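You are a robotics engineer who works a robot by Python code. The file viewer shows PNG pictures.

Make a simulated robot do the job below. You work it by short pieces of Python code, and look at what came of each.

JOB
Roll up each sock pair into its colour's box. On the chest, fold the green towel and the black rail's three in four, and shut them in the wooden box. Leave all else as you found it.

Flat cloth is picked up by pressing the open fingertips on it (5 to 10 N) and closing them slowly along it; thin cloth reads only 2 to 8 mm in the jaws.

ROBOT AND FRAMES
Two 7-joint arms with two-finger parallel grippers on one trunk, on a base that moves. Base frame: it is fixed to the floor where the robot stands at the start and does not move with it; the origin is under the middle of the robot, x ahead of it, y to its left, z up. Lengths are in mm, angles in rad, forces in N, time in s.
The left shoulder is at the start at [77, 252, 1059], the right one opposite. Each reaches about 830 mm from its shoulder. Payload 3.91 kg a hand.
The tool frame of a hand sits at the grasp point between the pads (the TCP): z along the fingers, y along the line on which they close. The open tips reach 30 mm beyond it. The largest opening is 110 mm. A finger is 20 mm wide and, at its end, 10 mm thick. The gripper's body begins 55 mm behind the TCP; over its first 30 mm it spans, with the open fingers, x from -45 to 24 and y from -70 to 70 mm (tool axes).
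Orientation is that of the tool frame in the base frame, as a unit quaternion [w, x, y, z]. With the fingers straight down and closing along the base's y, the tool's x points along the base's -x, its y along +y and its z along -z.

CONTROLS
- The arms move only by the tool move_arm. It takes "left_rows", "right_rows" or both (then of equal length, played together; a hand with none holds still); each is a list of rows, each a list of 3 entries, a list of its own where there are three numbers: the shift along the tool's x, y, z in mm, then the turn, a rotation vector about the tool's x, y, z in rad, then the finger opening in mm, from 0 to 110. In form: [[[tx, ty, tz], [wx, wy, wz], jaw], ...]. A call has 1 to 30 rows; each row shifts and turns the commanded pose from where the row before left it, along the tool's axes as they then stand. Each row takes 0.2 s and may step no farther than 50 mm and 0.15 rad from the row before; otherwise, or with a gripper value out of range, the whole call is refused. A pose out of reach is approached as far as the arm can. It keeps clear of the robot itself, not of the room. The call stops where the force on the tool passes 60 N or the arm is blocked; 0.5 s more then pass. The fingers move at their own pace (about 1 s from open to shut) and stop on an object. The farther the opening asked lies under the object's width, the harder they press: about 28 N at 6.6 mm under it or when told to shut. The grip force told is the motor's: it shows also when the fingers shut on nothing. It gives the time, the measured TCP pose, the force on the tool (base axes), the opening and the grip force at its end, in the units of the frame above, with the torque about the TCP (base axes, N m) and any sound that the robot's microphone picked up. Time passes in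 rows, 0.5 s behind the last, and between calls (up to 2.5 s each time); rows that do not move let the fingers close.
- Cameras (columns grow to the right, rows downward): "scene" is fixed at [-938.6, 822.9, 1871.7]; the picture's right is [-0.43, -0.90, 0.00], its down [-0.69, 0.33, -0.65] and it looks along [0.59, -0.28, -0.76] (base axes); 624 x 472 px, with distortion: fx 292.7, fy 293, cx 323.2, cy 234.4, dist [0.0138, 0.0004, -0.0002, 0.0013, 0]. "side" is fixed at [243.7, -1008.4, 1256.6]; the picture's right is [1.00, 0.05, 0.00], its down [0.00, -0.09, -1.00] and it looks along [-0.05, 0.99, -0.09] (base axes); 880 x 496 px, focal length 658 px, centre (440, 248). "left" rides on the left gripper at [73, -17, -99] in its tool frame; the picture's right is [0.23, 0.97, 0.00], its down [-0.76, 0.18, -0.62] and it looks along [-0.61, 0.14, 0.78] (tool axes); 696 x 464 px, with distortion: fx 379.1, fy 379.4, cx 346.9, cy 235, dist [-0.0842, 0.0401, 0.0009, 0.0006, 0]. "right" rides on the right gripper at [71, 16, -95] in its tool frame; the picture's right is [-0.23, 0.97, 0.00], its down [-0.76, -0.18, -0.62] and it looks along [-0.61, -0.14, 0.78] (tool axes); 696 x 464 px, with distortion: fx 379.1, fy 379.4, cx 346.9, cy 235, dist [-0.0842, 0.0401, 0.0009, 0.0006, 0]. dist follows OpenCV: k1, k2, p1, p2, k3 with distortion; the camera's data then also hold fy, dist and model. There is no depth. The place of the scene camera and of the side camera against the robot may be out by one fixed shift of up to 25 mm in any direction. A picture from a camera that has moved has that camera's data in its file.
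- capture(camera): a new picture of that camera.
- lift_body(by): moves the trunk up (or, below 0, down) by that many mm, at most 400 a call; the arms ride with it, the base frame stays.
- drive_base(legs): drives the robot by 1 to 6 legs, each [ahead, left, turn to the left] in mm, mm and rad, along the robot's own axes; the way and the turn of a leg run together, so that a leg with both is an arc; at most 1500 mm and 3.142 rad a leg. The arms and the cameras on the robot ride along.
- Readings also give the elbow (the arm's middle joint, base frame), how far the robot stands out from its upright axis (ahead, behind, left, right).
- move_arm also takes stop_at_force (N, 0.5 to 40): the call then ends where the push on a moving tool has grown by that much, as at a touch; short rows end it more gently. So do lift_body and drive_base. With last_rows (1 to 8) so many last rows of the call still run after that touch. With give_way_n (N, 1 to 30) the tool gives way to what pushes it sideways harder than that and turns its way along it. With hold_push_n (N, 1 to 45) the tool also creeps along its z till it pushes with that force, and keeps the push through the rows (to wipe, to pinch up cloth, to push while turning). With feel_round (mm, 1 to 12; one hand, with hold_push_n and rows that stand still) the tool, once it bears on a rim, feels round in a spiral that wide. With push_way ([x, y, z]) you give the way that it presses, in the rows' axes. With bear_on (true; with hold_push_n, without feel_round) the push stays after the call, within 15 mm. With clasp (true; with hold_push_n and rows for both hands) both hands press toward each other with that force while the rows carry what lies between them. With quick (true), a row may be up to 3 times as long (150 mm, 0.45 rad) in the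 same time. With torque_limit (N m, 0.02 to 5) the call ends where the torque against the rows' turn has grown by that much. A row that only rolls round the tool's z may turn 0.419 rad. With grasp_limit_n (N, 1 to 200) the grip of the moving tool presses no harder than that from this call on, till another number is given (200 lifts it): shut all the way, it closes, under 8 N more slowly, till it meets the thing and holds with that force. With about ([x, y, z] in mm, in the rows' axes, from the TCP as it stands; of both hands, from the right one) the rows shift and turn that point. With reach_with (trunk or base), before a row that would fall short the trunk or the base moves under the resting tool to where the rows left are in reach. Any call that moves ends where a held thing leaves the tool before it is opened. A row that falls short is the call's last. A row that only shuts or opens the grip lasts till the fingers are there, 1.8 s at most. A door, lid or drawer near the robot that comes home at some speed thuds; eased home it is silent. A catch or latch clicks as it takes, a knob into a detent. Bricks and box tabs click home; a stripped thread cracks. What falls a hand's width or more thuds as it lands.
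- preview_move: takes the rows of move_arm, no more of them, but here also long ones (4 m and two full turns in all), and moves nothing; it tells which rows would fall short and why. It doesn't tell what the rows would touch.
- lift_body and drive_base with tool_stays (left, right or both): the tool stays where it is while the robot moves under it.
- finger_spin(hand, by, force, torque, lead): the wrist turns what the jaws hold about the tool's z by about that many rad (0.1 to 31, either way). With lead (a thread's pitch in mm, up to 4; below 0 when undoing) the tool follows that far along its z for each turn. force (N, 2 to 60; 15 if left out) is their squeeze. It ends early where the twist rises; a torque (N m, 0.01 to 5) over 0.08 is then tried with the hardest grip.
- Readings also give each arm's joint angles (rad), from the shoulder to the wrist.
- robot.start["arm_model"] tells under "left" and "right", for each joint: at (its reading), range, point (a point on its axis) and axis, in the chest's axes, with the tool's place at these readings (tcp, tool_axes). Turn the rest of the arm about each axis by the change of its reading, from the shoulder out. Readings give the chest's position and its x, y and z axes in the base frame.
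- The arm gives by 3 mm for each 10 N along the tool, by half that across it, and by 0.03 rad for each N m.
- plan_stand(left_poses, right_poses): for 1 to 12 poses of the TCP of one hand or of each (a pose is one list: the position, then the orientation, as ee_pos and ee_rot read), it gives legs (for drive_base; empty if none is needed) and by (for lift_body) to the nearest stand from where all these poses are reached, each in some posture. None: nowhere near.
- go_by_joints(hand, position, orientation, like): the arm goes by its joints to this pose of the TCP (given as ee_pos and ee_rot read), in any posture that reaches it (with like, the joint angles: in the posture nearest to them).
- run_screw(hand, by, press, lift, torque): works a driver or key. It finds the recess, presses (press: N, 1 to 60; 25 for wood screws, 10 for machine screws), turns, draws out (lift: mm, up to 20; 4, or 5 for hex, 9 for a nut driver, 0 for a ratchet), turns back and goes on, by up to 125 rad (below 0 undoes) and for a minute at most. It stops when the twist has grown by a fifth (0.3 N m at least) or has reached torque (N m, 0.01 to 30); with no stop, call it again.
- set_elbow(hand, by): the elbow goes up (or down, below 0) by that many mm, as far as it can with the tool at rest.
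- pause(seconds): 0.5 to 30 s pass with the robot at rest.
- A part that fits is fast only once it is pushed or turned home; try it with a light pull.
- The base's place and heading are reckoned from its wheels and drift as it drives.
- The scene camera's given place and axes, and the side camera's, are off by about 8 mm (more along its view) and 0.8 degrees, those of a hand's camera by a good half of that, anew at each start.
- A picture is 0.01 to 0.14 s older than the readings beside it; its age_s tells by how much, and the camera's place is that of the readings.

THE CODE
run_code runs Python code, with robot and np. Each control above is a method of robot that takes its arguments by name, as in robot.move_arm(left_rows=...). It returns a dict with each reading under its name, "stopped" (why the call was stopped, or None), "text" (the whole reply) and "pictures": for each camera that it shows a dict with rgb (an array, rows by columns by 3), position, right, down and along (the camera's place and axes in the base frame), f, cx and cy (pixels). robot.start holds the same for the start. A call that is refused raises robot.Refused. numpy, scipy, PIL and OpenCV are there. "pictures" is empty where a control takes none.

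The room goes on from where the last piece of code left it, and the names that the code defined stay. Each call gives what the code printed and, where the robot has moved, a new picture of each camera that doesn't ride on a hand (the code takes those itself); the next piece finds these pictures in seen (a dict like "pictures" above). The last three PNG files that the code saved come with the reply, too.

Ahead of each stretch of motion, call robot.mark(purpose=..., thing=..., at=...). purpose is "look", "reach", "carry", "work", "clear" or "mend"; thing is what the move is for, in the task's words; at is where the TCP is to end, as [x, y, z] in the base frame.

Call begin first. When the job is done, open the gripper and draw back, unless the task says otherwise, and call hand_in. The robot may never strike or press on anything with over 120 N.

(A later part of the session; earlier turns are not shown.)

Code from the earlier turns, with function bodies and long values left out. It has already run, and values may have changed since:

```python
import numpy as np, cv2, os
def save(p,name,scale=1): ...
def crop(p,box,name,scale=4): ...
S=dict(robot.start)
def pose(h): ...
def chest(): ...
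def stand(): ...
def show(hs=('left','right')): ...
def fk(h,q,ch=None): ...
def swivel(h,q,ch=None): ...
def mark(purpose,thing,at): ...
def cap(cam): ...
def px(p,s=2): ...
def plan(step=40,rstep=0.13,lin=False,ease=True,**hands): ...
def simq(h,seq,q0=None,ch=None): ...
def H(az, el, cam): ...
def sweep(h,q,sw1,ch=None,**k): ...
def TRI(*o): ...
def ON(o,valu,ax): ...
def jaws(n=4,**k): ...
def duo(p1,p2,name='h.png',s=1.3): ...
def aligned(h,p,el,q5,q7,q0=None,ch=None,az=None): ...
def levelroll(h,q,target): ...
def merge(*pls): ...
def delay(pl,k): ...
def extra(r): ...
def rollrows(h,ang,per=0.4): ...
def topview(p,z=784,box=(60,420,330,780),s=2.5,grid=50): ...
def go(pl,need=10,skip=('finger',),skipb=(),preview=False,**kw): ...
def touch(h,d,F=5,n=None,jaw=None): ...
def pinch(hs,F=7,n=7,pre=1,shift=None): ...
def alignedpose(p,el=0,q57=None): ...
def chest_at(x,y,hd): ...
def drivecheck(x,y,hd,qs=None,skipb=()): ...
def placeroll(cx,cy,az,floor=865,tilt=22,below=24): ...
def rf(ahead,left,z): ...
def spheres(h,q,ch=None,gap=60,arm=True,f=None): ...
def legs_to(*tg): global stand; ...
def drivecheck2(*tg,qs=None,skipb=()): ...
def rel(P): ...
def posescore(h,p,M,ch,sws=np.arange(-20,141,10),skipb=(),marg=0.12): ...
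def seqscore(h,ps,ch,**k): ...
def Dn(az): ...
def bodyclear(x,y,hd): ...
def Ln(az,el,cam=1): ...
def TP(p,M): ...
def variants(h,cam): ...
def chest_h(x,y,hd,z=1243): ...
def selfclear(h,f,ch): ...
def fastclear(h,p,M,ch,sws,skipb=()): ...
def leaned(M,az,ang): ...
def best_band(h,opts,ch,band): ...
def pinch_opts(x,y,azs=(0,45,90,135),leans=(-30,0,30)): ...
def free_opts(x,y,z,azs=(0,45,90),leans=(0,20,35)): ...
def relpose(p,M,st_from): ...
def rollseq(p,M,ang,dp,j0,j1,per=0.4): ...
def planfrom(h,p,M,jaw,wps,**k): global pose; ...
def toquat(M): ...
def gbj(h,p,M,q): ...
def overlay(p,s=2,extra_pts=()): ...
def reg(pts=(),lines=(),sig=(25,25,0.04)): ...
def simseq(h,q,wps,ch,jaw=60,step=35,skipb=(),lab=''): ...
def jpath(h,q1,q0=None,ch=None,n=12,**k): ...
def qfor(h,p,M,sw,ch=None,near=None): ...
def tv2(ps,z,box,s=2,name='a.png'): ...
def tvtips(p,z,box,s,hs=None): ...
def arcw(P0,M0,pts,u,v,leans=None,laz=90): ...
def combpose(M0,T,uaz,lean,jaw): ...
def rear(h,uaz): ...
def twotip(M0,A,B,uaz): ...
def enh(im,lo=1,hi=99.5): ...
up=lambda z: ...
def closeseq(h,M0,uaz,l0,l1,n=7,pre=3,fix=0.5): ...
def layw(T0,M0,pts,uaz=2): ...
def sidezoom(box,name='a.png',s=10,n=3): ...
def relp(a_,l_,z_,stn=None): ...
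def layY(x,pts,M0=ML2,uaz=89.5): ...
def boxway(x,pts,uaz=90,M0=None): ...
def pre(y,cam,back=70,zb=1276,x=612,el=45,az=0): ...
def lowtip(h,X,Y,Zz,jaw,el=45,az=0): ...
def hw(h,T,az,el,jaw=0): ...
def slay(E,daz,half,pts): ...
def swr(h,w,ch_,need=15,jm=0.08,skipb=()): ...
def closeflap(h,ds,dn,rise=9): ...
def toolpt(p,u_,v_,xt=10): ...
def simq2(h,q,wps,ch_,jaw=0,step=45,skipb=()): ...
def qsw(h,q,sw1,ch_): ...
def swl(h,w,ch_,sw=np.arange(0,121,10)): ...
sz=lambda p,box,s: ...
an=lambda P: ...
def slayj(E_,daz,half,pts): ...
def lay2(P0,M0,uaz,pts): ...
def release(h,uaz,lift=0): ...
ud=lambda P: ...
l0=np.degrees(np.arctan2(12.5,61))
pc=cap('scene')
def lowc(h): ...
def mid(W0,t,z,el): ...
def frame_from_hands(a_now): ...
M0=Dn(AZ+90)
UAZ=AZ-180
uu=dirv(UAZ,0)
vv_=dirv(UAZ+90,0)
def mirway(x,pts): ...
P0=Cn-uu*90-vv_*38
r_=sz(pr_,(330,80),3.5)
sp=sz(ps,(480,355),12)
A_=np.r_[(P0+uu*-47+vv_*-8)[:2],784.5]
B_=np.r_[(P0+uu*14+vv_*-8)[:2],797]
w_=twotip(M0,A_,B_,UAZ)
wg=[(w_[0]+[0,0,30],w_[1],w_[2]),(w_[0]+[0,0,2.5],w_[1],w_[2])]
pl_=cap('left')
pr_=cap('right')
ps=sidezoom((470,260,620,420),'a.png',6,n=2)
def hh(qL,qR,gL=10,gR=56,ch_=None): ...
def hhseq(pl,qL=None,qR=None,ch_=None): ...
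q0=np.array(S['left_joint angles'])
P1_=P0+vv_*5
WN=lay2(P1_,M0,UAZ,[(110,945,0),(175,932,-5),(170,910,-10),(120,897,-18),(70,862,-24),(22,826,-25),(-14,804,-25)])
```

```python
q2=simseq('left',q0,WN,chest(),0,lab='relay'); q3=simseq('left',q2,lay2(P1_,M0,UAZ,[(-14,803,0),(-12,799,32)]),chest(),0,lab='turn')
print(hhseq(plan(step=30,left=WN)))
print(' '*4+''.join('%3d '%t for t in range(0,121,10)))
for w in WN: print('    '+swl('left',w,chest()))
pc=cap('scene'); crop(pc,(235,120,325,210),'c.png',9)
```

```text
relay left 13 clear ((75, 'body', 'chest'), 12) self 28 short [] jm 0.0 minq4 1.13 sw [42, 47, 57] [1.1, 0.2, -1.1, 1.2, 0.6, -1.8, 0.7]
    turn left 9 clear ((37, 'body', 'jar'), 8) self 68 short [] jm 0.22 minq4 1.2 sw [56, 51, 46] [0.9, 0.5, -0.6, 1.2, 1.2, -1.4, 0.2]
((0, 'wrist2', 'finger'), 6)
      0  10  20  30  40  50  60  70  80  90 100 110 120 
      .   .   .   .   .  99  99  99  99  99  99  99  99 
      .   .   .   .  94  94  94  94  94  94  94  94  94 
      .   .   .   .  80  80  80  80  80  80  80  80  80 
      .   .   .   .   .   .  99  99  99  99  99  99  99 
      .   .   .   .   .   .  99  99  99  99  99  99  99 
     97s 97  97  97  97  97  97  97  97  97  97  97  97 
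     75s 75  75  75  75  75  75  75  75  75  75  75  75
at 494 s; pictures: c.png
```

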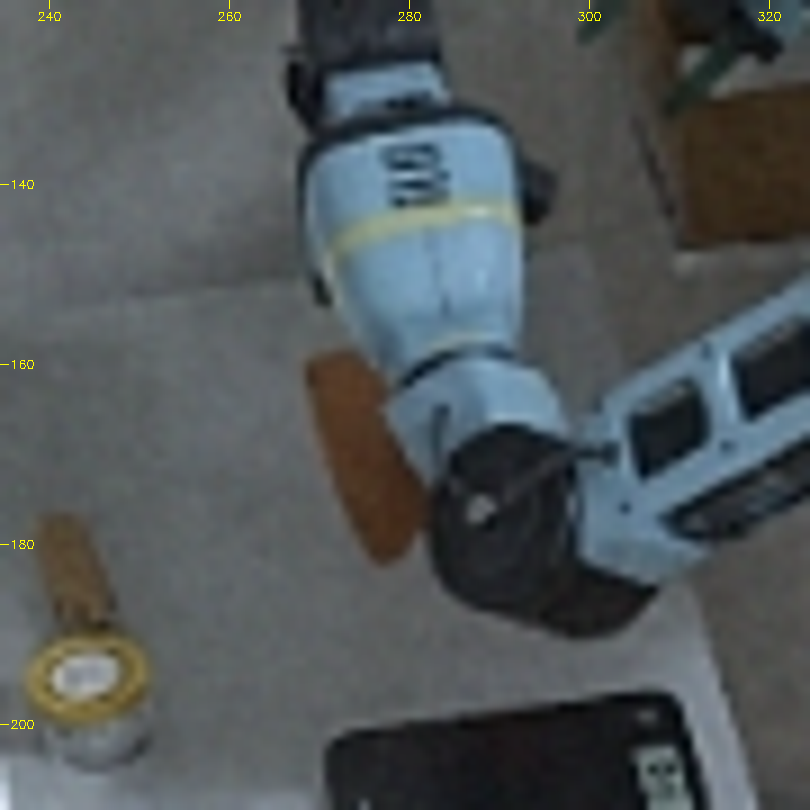

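```python
hd=np.degrees(stand()[2])
wR=[(relp(432,-120,1070),H(hd+10,-48,1),56),(relp(432,-175,1075),H(hd+10,-45,1),56)]
pl=plan(step=25,left=WN[:2],right=wR); print(hhseq(pl))
mark('mend','folded orange towel',WN[-1][0])
r=go(pl,need=15); show()
pl_=cap('left'); pr_=cap('right'); duo(pl_,pr_); ps=sidezoom((510,260,660,420),'a.png',6,n=2); pc=cap('scene'); crop(pc,(245,115,335,205),'c.png',9)
```

```text
((85, 'wrist', 'body'), 7)
left 8 rows, clear ((94, 'body', 'wbF'), 7) short [] sw 42
right 8 rows, clear ((31, 'upper', 'lid'), 4) short [] sw 70
   >> ["left joints allow a turn about the tool's z of: [4.014, -2.269]", "right joints allow a turn about the tool's z of: [4.189, -3.491]", 'stops so far: 2']
t 496.2 stopped None stand [76. 47.] 51.9 chest [  80.3   46.5 1243.2] trunk [-492.0, 23.0]
left [393.5 444.2 961.4] z [-0.06, 0.06, -1.0] y [-0.76, 0.65, 0.09] gap 11.3 grip 24.2 F [-0.1  0.4 -0.5] 
   q [1.37, 0.03, -1.17, 1.2, 0.98, -1.82, 0.99] elbow [  99.6  448.5 1113.1]
right [ 480.5  279.  1076. ] z [0.33, 0.62, -0.71] y [-0.33, -0.62, -0.71] gap 55.8 grip 0.0 F [-0.3 -0.2  0.3] 
   q [1.24, 0.85, -1.08, 2.41, 0.63, -1.58, -0.43] elbow [ 603.7  -70.8 1125. ]
at 498 s; pictures: scene, side, h.png, a.png, c.png
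```

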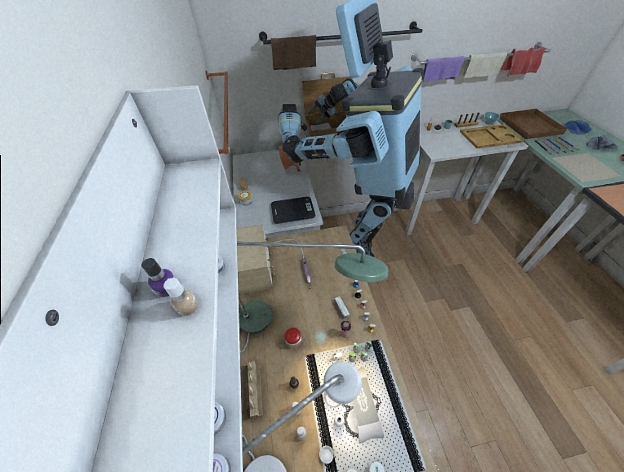

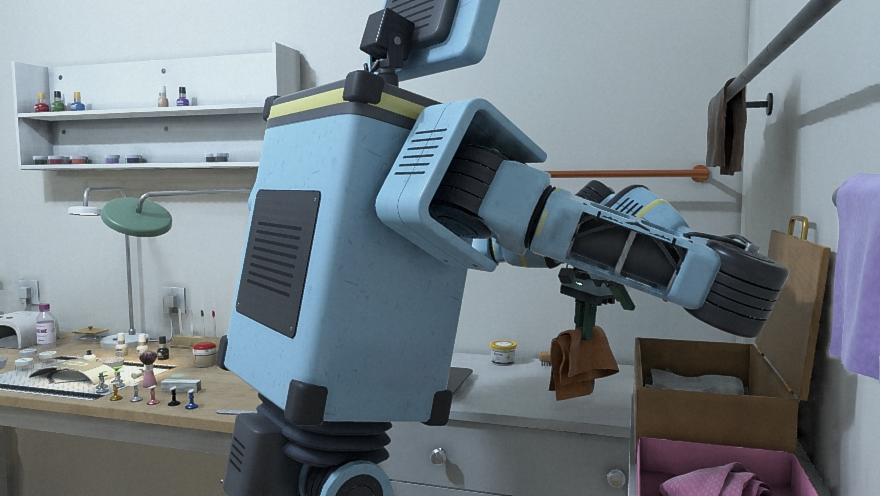

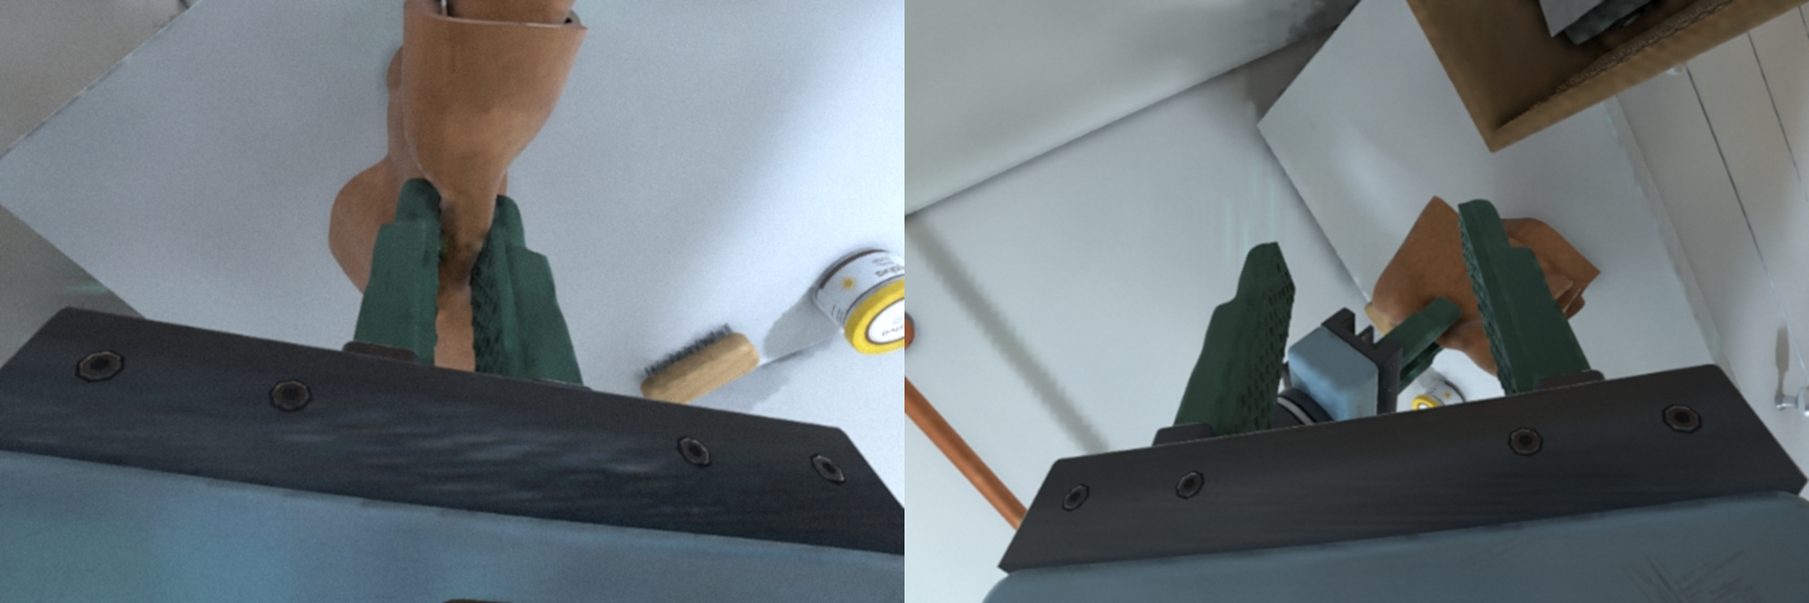

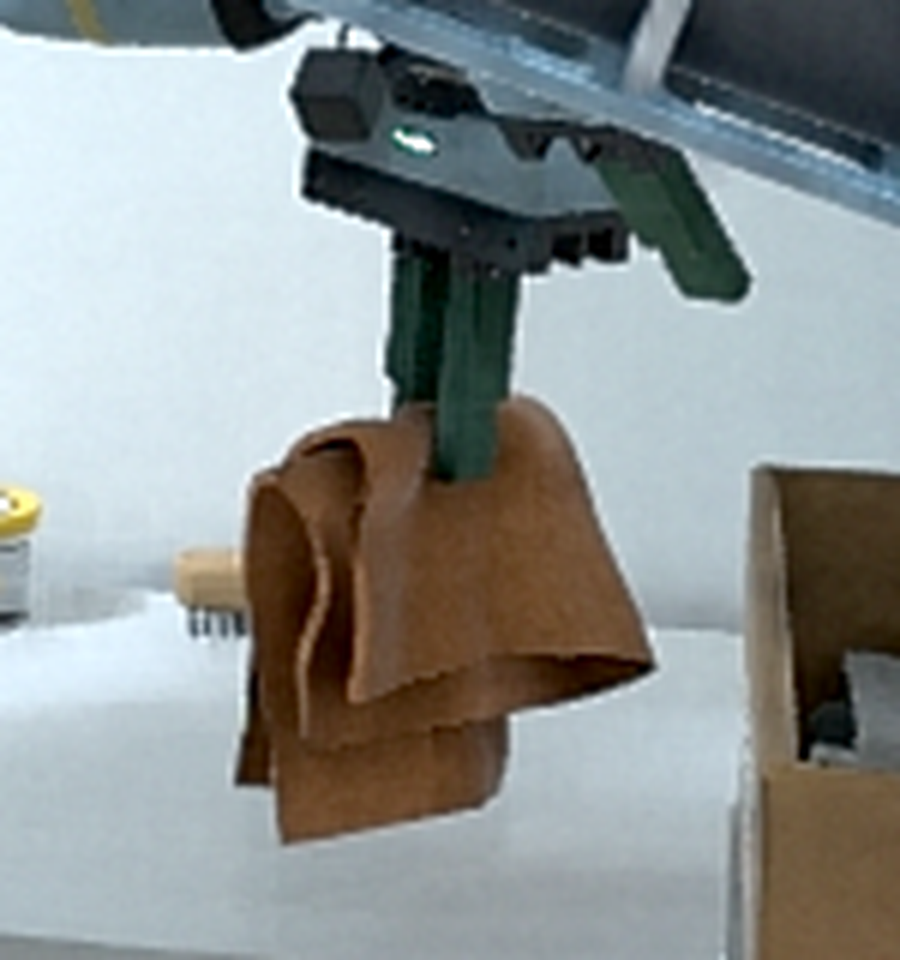

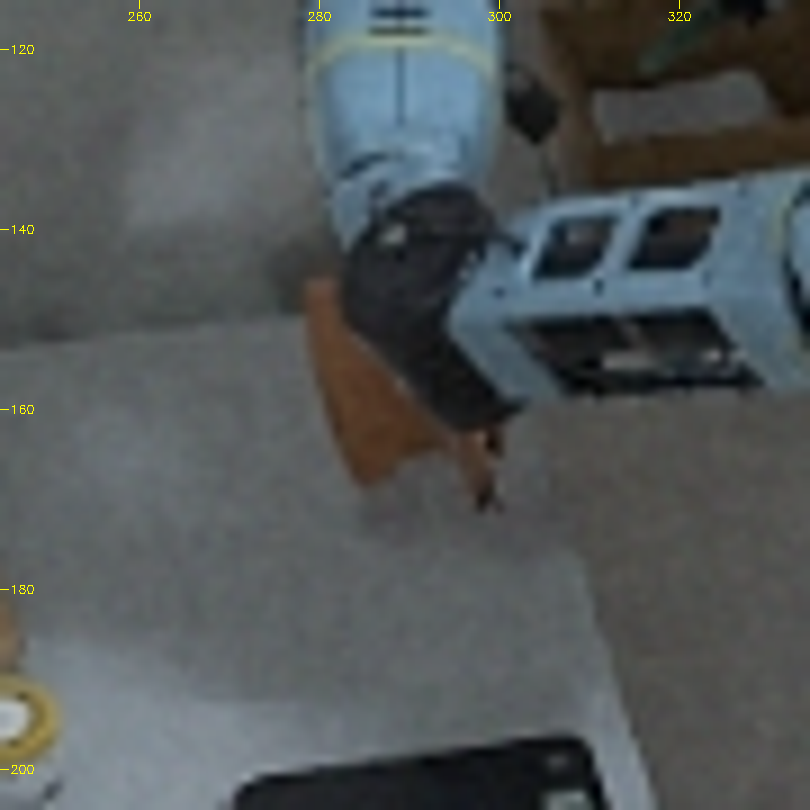

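```python
P1_=P0-vv_*5
WF=lay2(P1_,M0,UAZ,[(40,950,-12),(-92,938,-22),(-80,902,-34),(-45,873,-36),(0,858,-36),(45,828,-34),(88,801,-31)])
q=simseq('left',S['left_joint angles'],WF,chest(),0,lab='flip'); print(hhseq(plan(step=30,left=WF)),swivel('left',np.array(S['left_joint angles'])))
q=simseq('left',q,lay2(P1_,M0,UAZ,[(110,850,-31),(20,860,-5),(-25,840,0),(-25,790,0),(20,860,0),(120,880,-10),(160,840,-15),(90,870,0),(25,800,10)]),chest(),30,lab='fix')
```

```text
flip left 16 clear ((62, 'body', 'chest'), 15) self 29 short [] jm 0.02 minq4 0.88 sw [59, 73, 68] [1.2, -0.1, -1.4, 0.9, 0.7, -1.8, 0.9]
((97, 'wrist', 'body'), 0) 58.768490540595096
    fix left 22 clear ((71, 'wrist', 'wbL'), 0) self 28 short [] jm 0.11 minq4 0.91 sw [67, 61, 60] [1.1, 0.5, -1.0, 1.4, 1.0, -1.4, 0.7]
at 498 s; pictures: none, as the robot has not moved
```

```python
r=go(plan(step=30,left=WF[:2]))
r=go(plan(step=18,left=WF[2:]))
r=go({'left':release('left',UAZ+180)}); show(['left'])
pl_=cap('left'); save(tvtips(pl_,795,(170,450,400,680),3),'t.png'); pr_=cap('right'); duo(pl_,pr_); ps=sidezoom((490,355,610,420),'a.png',11,n=5)
```

```text
left 10 rows, clear ((108, 'body', 'wbF'), 0) short [] sw 72
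   >> ["left joints allow a turn about the tool's z of: [3.84, -2.269]", 'stops so far: 2']
left 15 rows, clear ((63, 'body', 'chest'), 14) short [] sw 81
   >> ["left joints allow a turn about the tool's z of: [4.014, -2.094]", 'stops so far: 2']
left 5 rows, clear ((67, 'body', 'chest'), 0) short [] sw 79
   >> ["left joints allow a turn about the tool's z of: [4.014, -2.094]", 'stops so far: 2']
t 505.9 stopped None stand [76. 47.] 51.9 chest [  80.1   46.  1243.6] trunk [-492.0, 23.0]
left [352.6 467.3 894.6] z [-0.39, 0.33, -0.86] y [-0.65, 0.56, 0.51] gap 49.9 grip 0.0 F [-0.   0.4 -0.2] 
   q [1.44, -0.07, -1.59, 0.98, 1.0, -1.84, 1.03] elbow [ 126.5  428.2 1125.2]
at 506 s; pictures: scene, side, t.png, h.png, a.png
```

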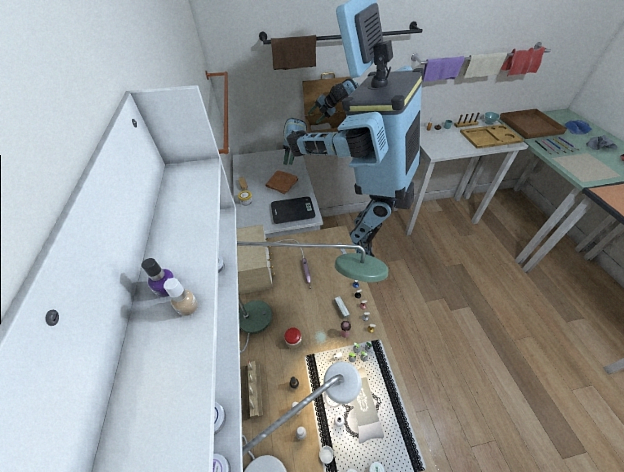

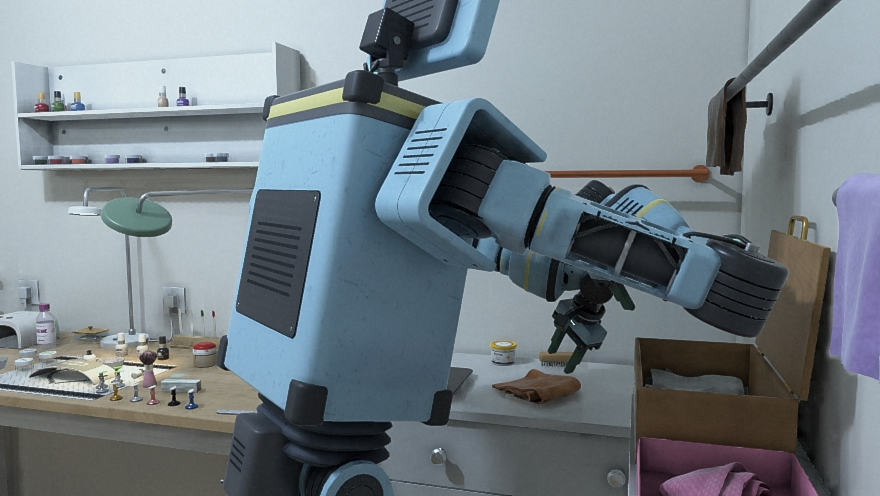

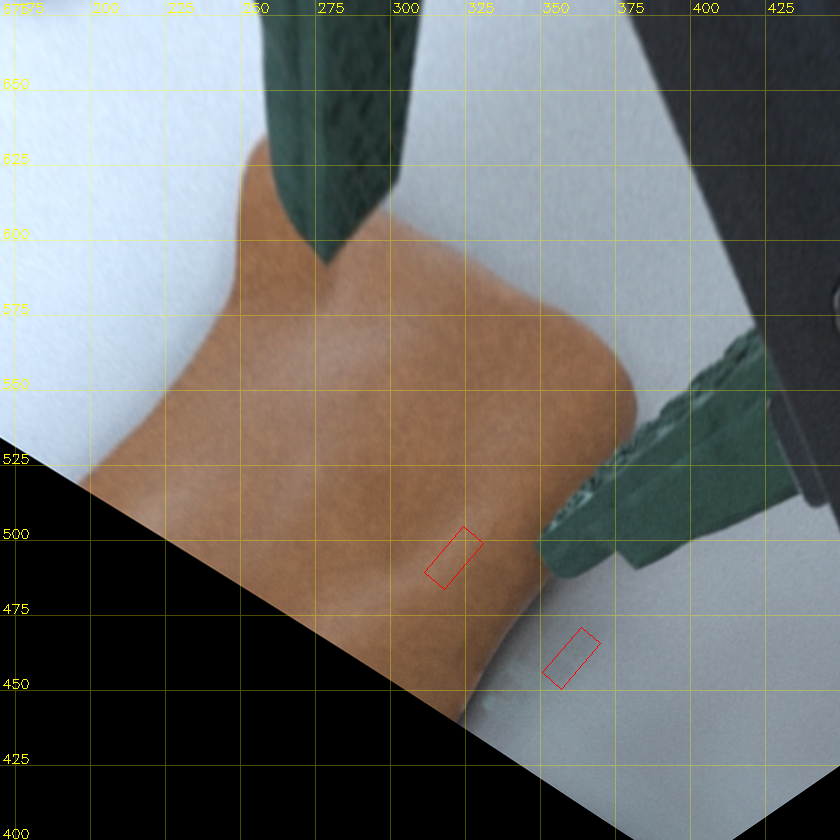

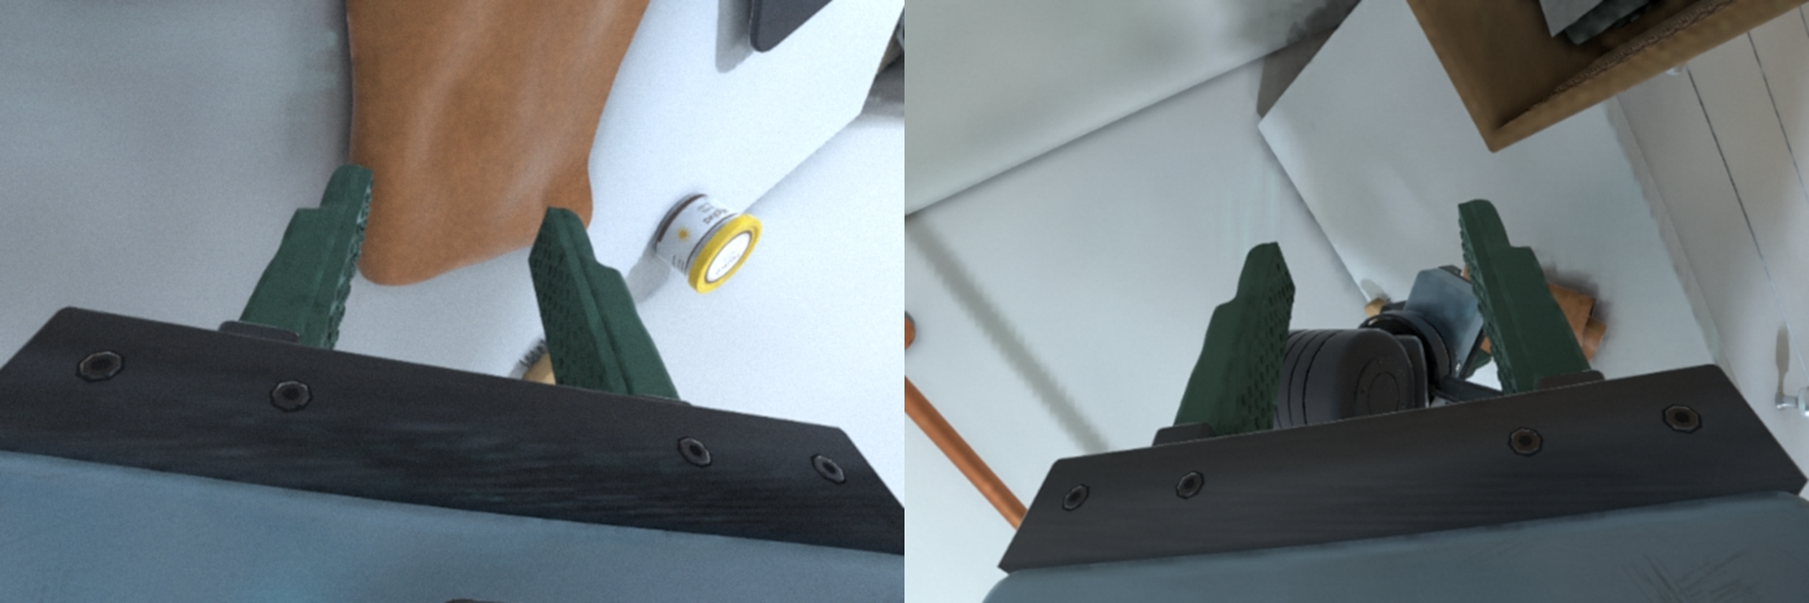

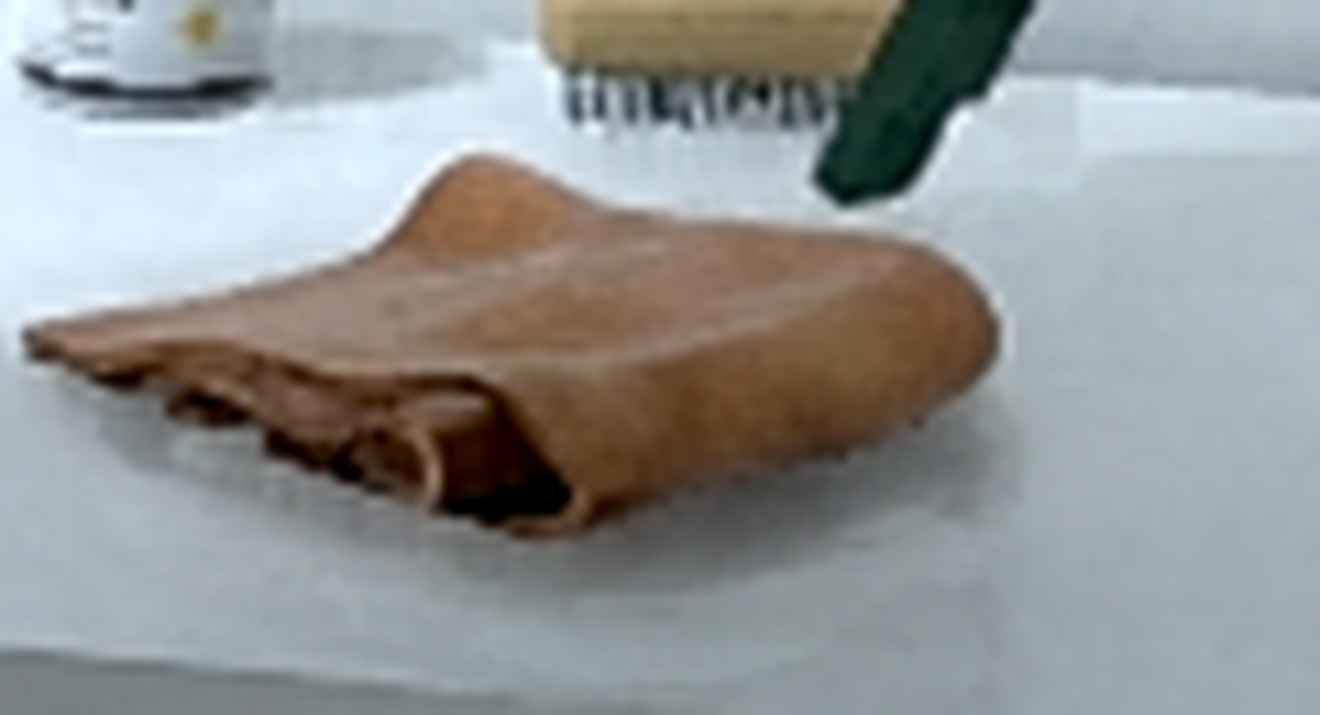

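```python
sp=sz(ps,(490,355),11); r_=px(pr_,1.3)
for nm,q_,z_ in (('A top',(28,338),790),('B',(100,378),785),('C',(172,408),785),('D',(268,445),784),('inner spine',(438,470),793),('outer spine',(590,505),789),('far spine',(997,330),800),('far top corner',(480,158),812)):
    print(nm,ud(ON(sp(*q_),z_-3,2)))
print('top edge',[ud([x_,y_,795]) for x_,y_ in((197,520),(225,550),(248,585),(252,625))],'spine',[ud([x_,y_,795]) for x_,y_ in((323,440),(350,485),(382,545))])
save(enh(pr_['rgb'][170:300,470:590]),'h.png',7); pc=cap('scene'); crop(pc,(255,160,310,205),'c.png',16)
```

```text
A top [-45.5 -69.3 787. ]
B [-28.2 -63.8 782. ]
C [ -4.4 -63.9 782. ]
D [ 22.6 -60.8 781. ]
inner spine [ 74.2 -60.6 790. ]
outer spine [ 97.6 -42.  786. ]
far spine [ 86.5  79.3 797. ]
far top corner [-36.5  47.2 809. ]
top edge [array([-21.3, -65.5, 795. ]), array([-19.4, -24.5, 795. ]), array([-24.7,  17.1, 795. ]), array([-47.6,  50.1, 795. ])] spine [array([126.5, -44.6, 795. ]), array([117.8,   7.2, 795. ]), array([103.2,  73.6, 795. ])]
at 506 s; pictures: h.png, c.png
```

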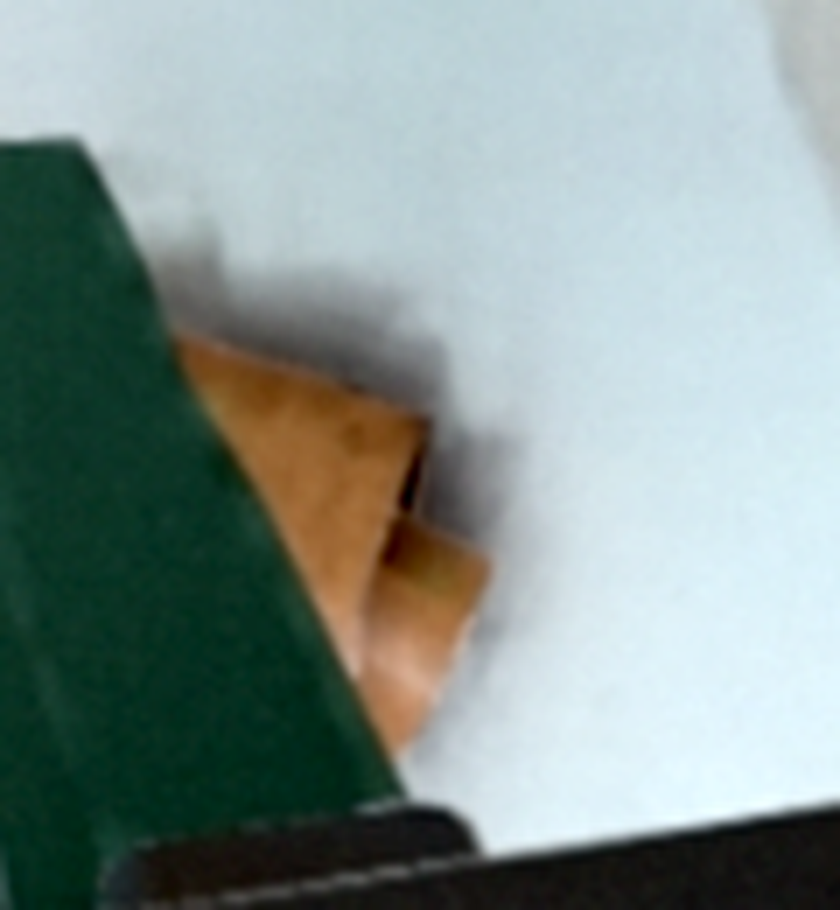

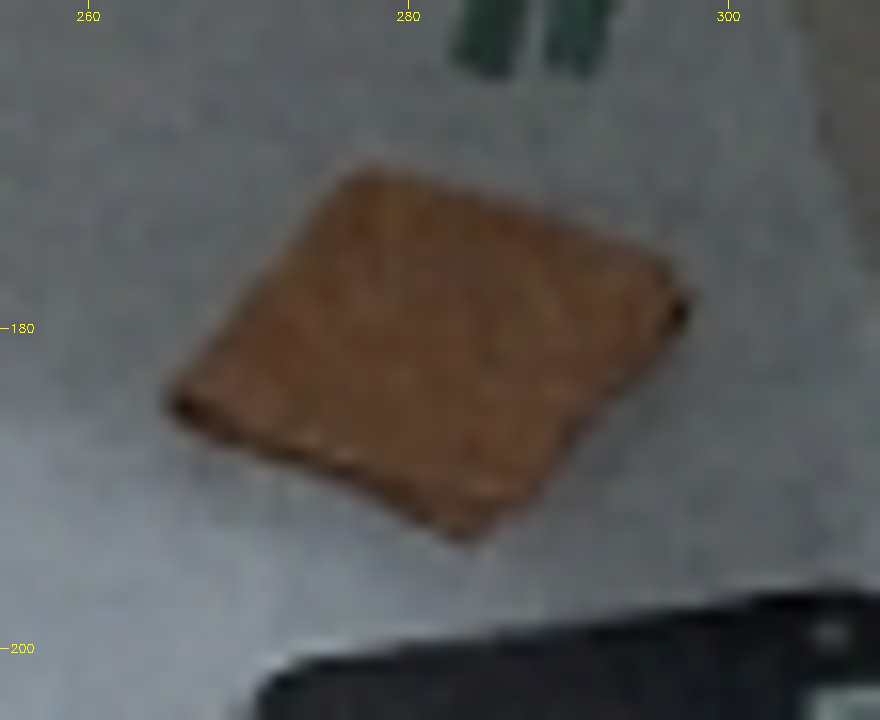

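```python
PU=lambda u_,v_,z_:np.r_[(P0+uu*u_+vv_*v_)[:2],z_]
w_=twotip(M0,PU(-13,-12,789.5),PU(33,-12,795),UAZ); print(w_[0],w_[2])
r=go(plan(step=25,left=[(PU(60,-10,890),leaned(M0,UAZ,-12),44),(w_[0]+[0,0,48],w_[1],w_[2])])); show(['left'])
pl_=cap('left'); save(tvtips(pl_,792,(160,400,440,680),3.5),'t.png'); save(enh(pl_['rgb']),'h.png',1.5)
```

```text
[252.8 542.7 822. ] 36.32763753959399
left 7 rows, clear ((101, 'wrist', 'wbF'), 0) short [] sw 75
   >> ["left joints allow a turn about the tool's z of: [3.84, -2.269]", 'stops so far: 2']
t 507.8 stopped None stand [76. 47.] 51.9 chest [  80.2   46.2 1243.5] trunk [-492.0, 23.0]
left [252.5 542.7 869.9] z [0.09, -0.08, -0.99] y [-0.75, 0.65, -0.12] gap 36.3 grip 0.0 F [ 0.1  0.1 -0.3] 
   q [1.26, 0.57, -1.31, 1.47, 1.22, -1.4, 0.81] elbow [ -68.3  517.6 1097. ]
at 508 s; pictures: scene, side, t.png, h.png
```

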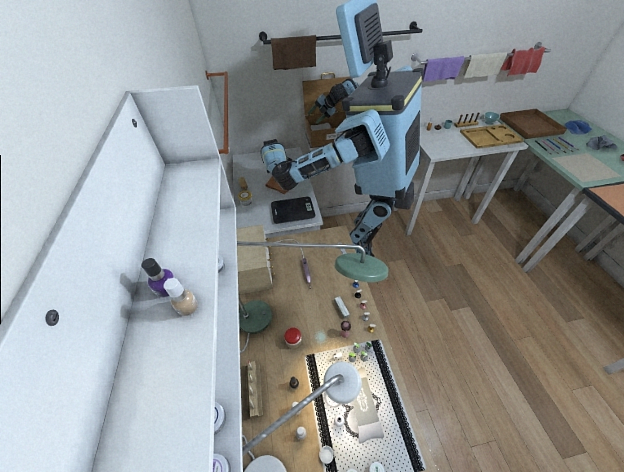

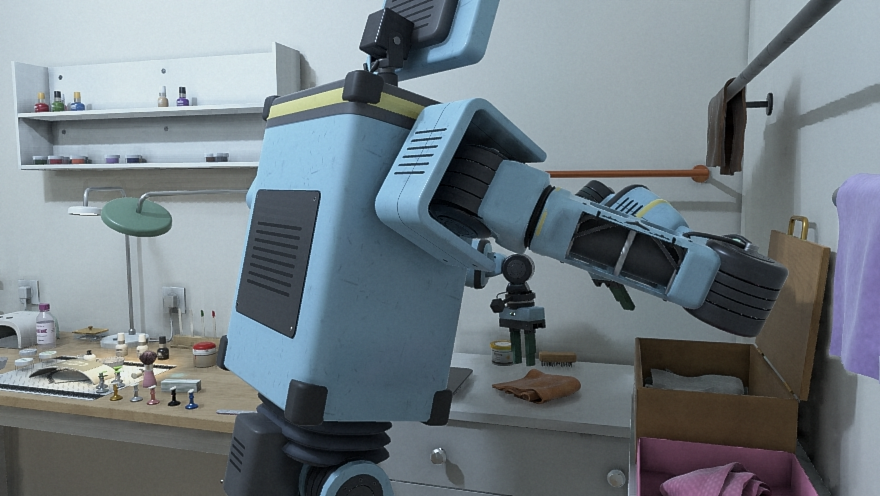

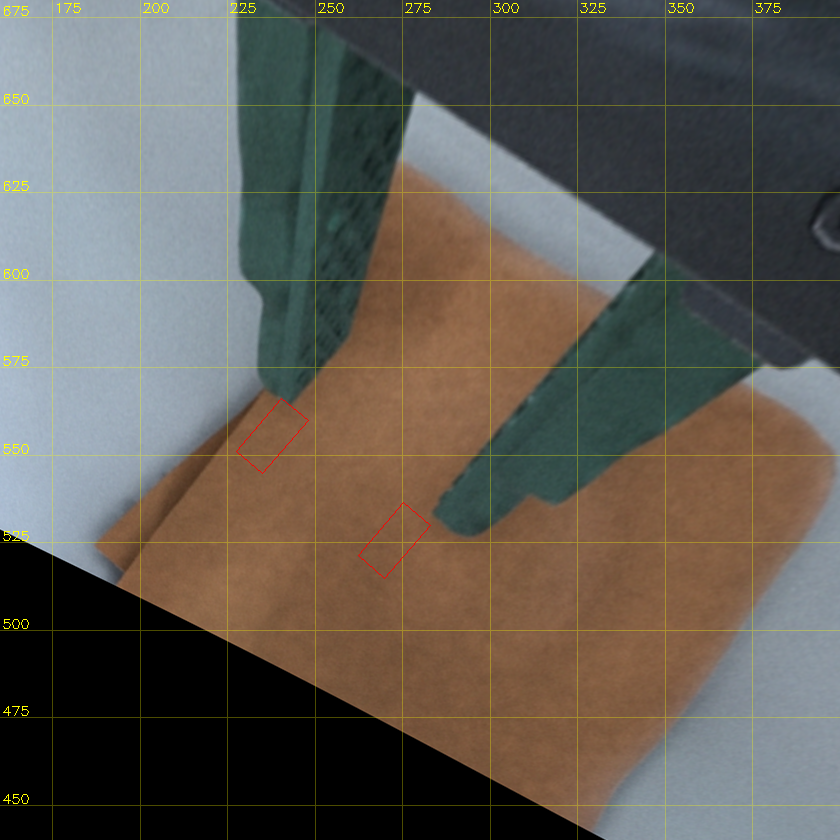

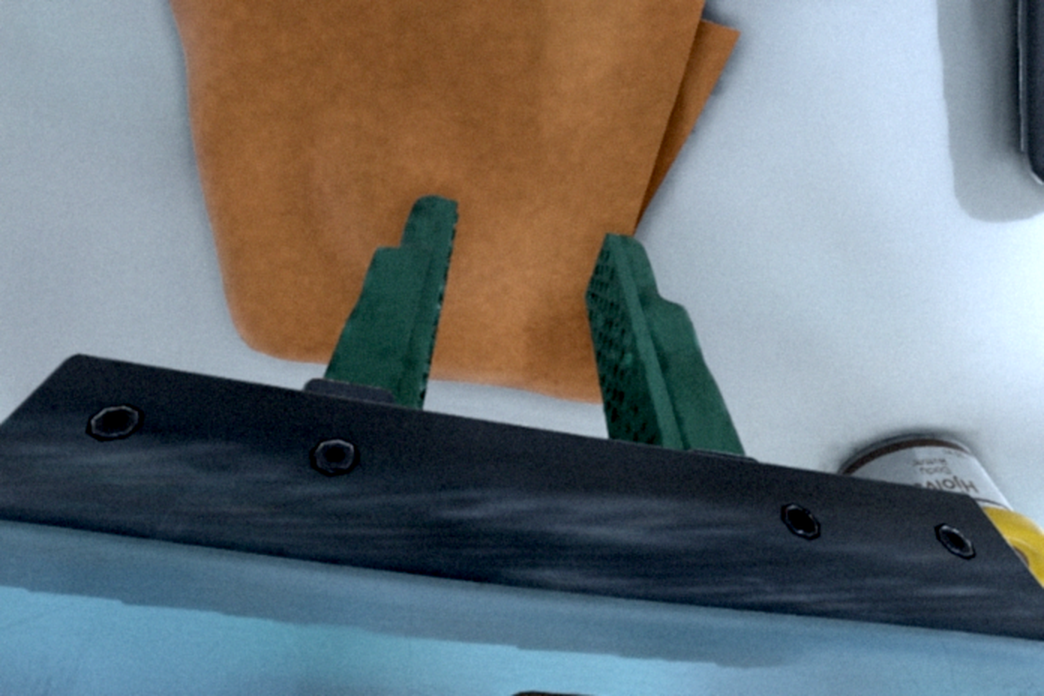

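```python
w_=twotip(M0,PU(-12,-9,789.5),PU(35,-9,795),UAZ); l1_=np.degrees(np.arctan2(5.5,47))
r=go(plan(step=18,left=[(w_[0]+[0,0,3],w_[1],w_[2])]))
r=go({'left':closeseq('left',M0,UAZ,l1_,2,n=6,pre=3)},hold_push_n=6); show(['left'])
pl0=cap('left')
if S['left_finger_gap']>5:
    r=go(plan(step=18,left=lay2(P0-vv_*9,M0,UAZ,[(22,825,0),(55,872,0)]))); show(['left'])
pl_=cap('left'); duo(pl0,pl_); ps=sidezoom((480,300,620,420),'a.png',8,n=3)
```

```text
left 4 rows, clear ((92, 'body', 'chest'), 3) short [] sw 75
   >> ["left joints allow a turn about the tool's z of: [3.84, -2.967]", 'stops so far: 2']
left 9 rows, clear ((93, 'body', 'chest'), 0) short [] sw 76
   >> ["left joints allow a turn about the tool's z of: [3.84, -2.967]", 'stops so far: 2']
   off left [ 0.2  0.  -5. ] 0.004
t 511.2 stopped None stand [76. 47.] 51.9 chest [  79.8   45.8 1243.5] trunk [-492.0, 23.0]
left [258.2 542.5 824. ] z [0.03, -0.02, -1.0] y [-0.76, 0.65, -0.04] gap 5.9 grip 6.2 F [-0.6  0.   5.3] 
   q [1.23, 0.49, -1.36, 1.35, 1.13, -1.37, 0.81] elbow [ -46.2  504.8 1079.1]
left 6 rows, clear ((107, 'body', 'chest'), 0) short [] sw 73
   >> ["left joints allow a turn about the tool's z of: [4.014, -2.443]", 'stops so far: 2']
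t 512.9 stopped None stand [76. 47.] 51.9 chest [  80.1   46.2 1243.5] trunk [-492.0, 22.0]
left [291.9 513.5 900.5] z [-0.0, 0.0, -1.0] y [-0.76, 0.65, 0.0] gap 5.1 grip 5.2 F [ 0.   0.3 -0.6] 
   q [1.33, 0.42, -1.32, 1.45, 1.15, -1.57, 0.94] elbow [ -15.4  509.4 1105. ]
at 513 s; pictures: scene, side, h.png, a.png
```

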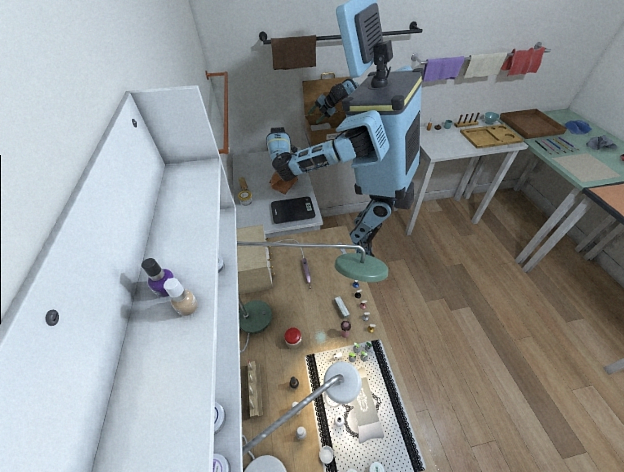

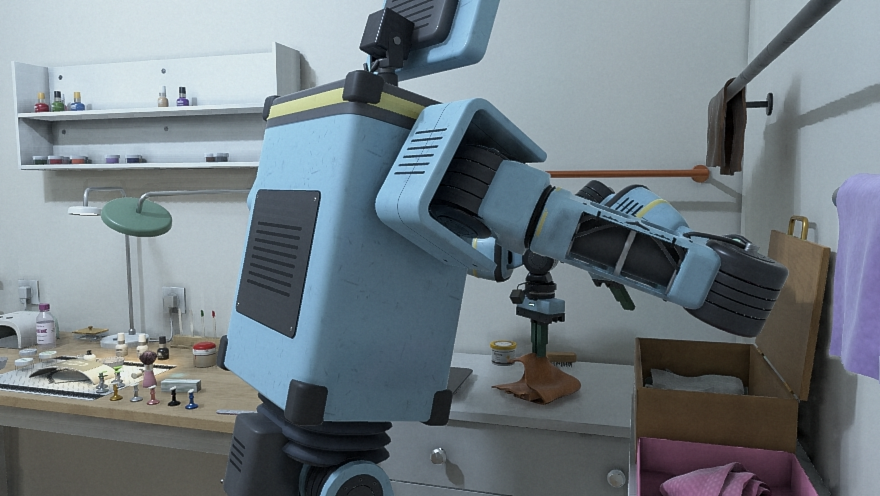

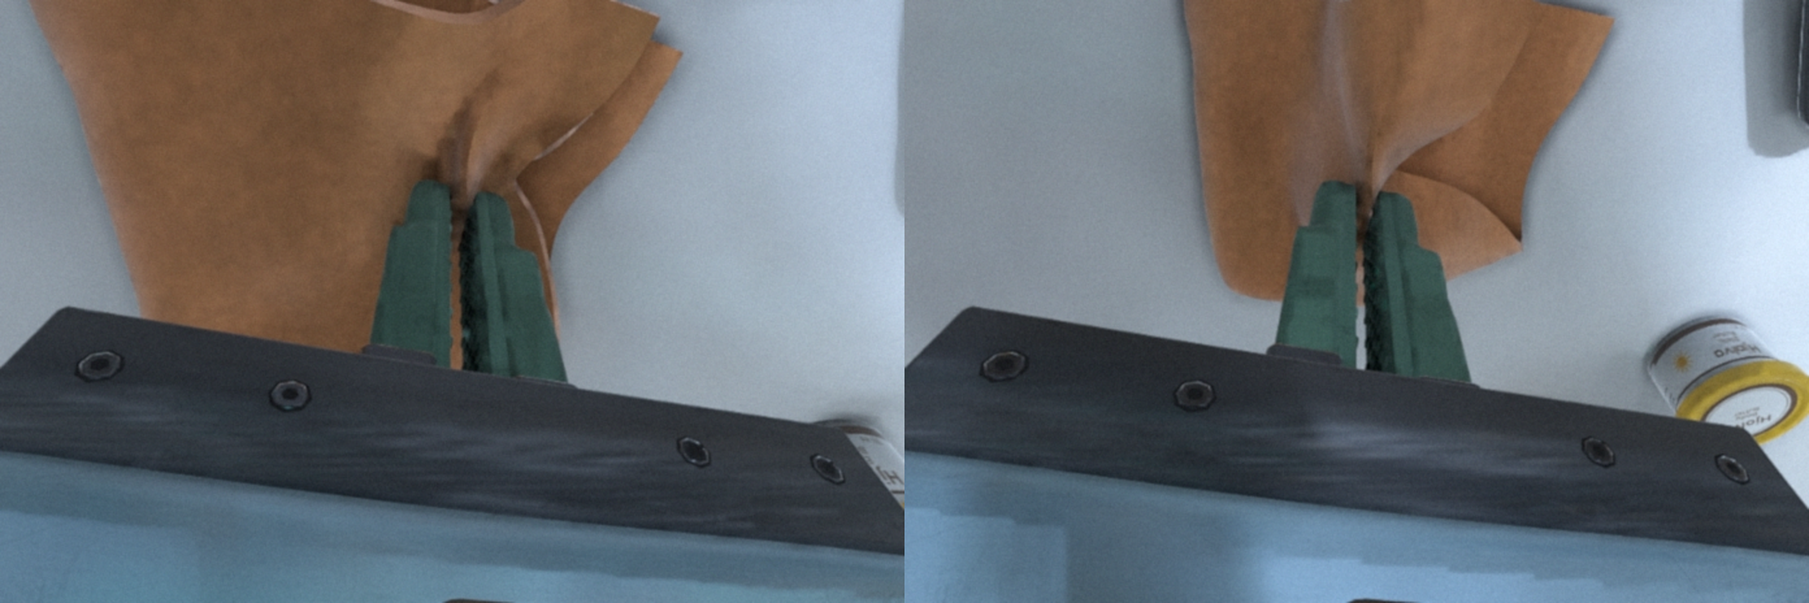

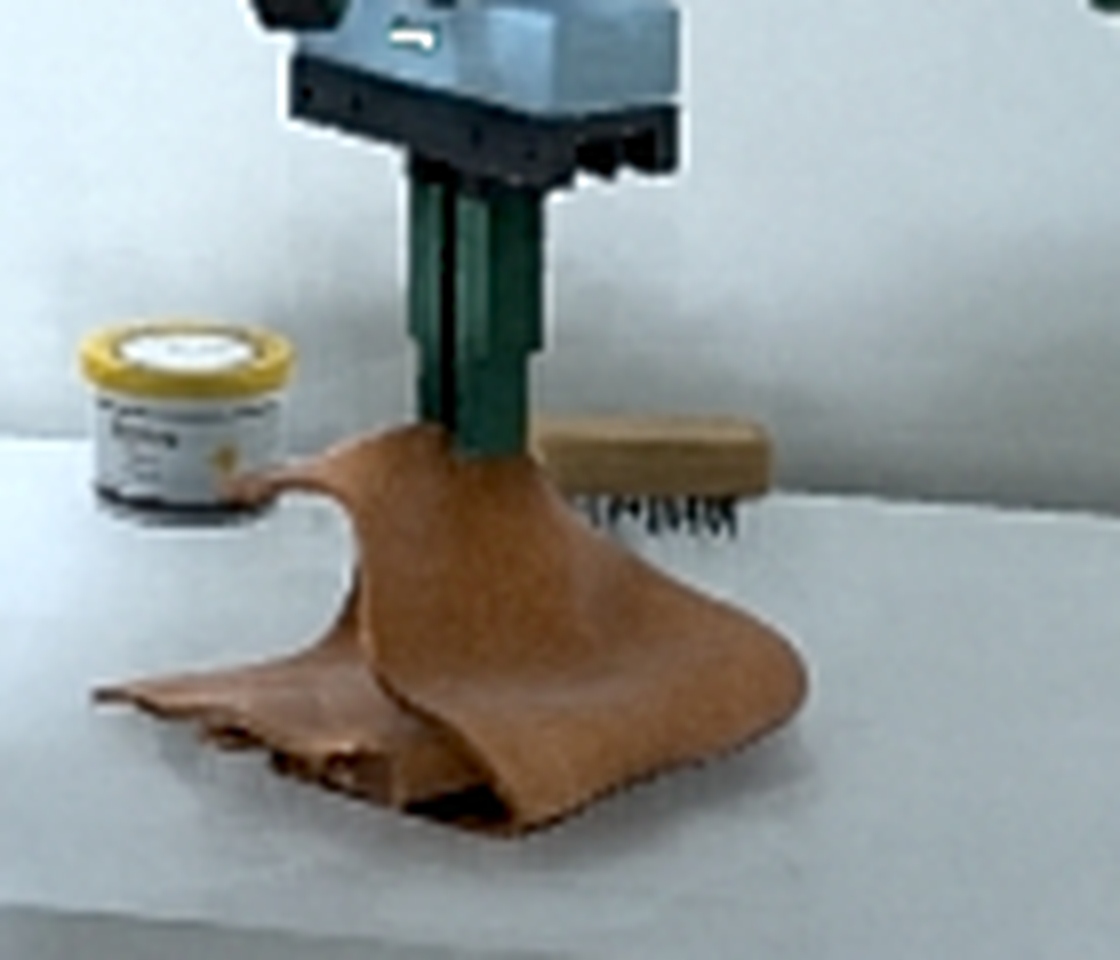

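```python
r=go(plan(step=18,left=lay2(P0-vv_*9,M0,UAZ,[(24,835,2),(9,806,3),(4,797,4)])))
p_,M_=pose('left')
r=go({'left':[(p_,M_,14),(p_-uu*1,M_,28),(p_+[0,0,3],M_,38),(p_+uu*4+[0,0,16],M_,38),(p_+uu*7+[0,0,30],M_,38)]}); show(['left'])
pl_=cap('left'); save(tvtips(pl_,792,(160,400,440,680),3.5),'t.png'); save(enh(pl_['rgb']),'h.png',1.5); ps=sidezoom((480,340,610,420),'a.png',9,n=3)
```

```text
left 6 rows, clear ((97, 'body', 'chest'), 5) short [] sw 74
   >> ["left joints allow a turn about the tool's z of: [3.84, -2.967]", 'stops so far: 2']
left 5 rows, clear ((98, 'body', 'chest'), 0) short [] sw 74
   >> ["left joints allow a turn about the tool's z of: [3.84, -2.269]", 'stops so far: 2']
t 516.3 stopped None stand [76. 47.] 51.9 chest [  80.1   46.2 1243.5] trunk [-492.0, 22.0]
left [256.6 543.2 856.7] z [0.05, -0.05, -1.0] y [-0.76, 0.65, -0.07] gap 38.2 grip 0.1 F [-0.   0.1 -0.5] 
   q [1.25, 0.53, -1.31, 1.43, 1.16, -1.42, 0.81] elbow [ -56.2  511.3 1089. ]
at 516 s; pictures: scene, side, t.png, h.png, a.png
```

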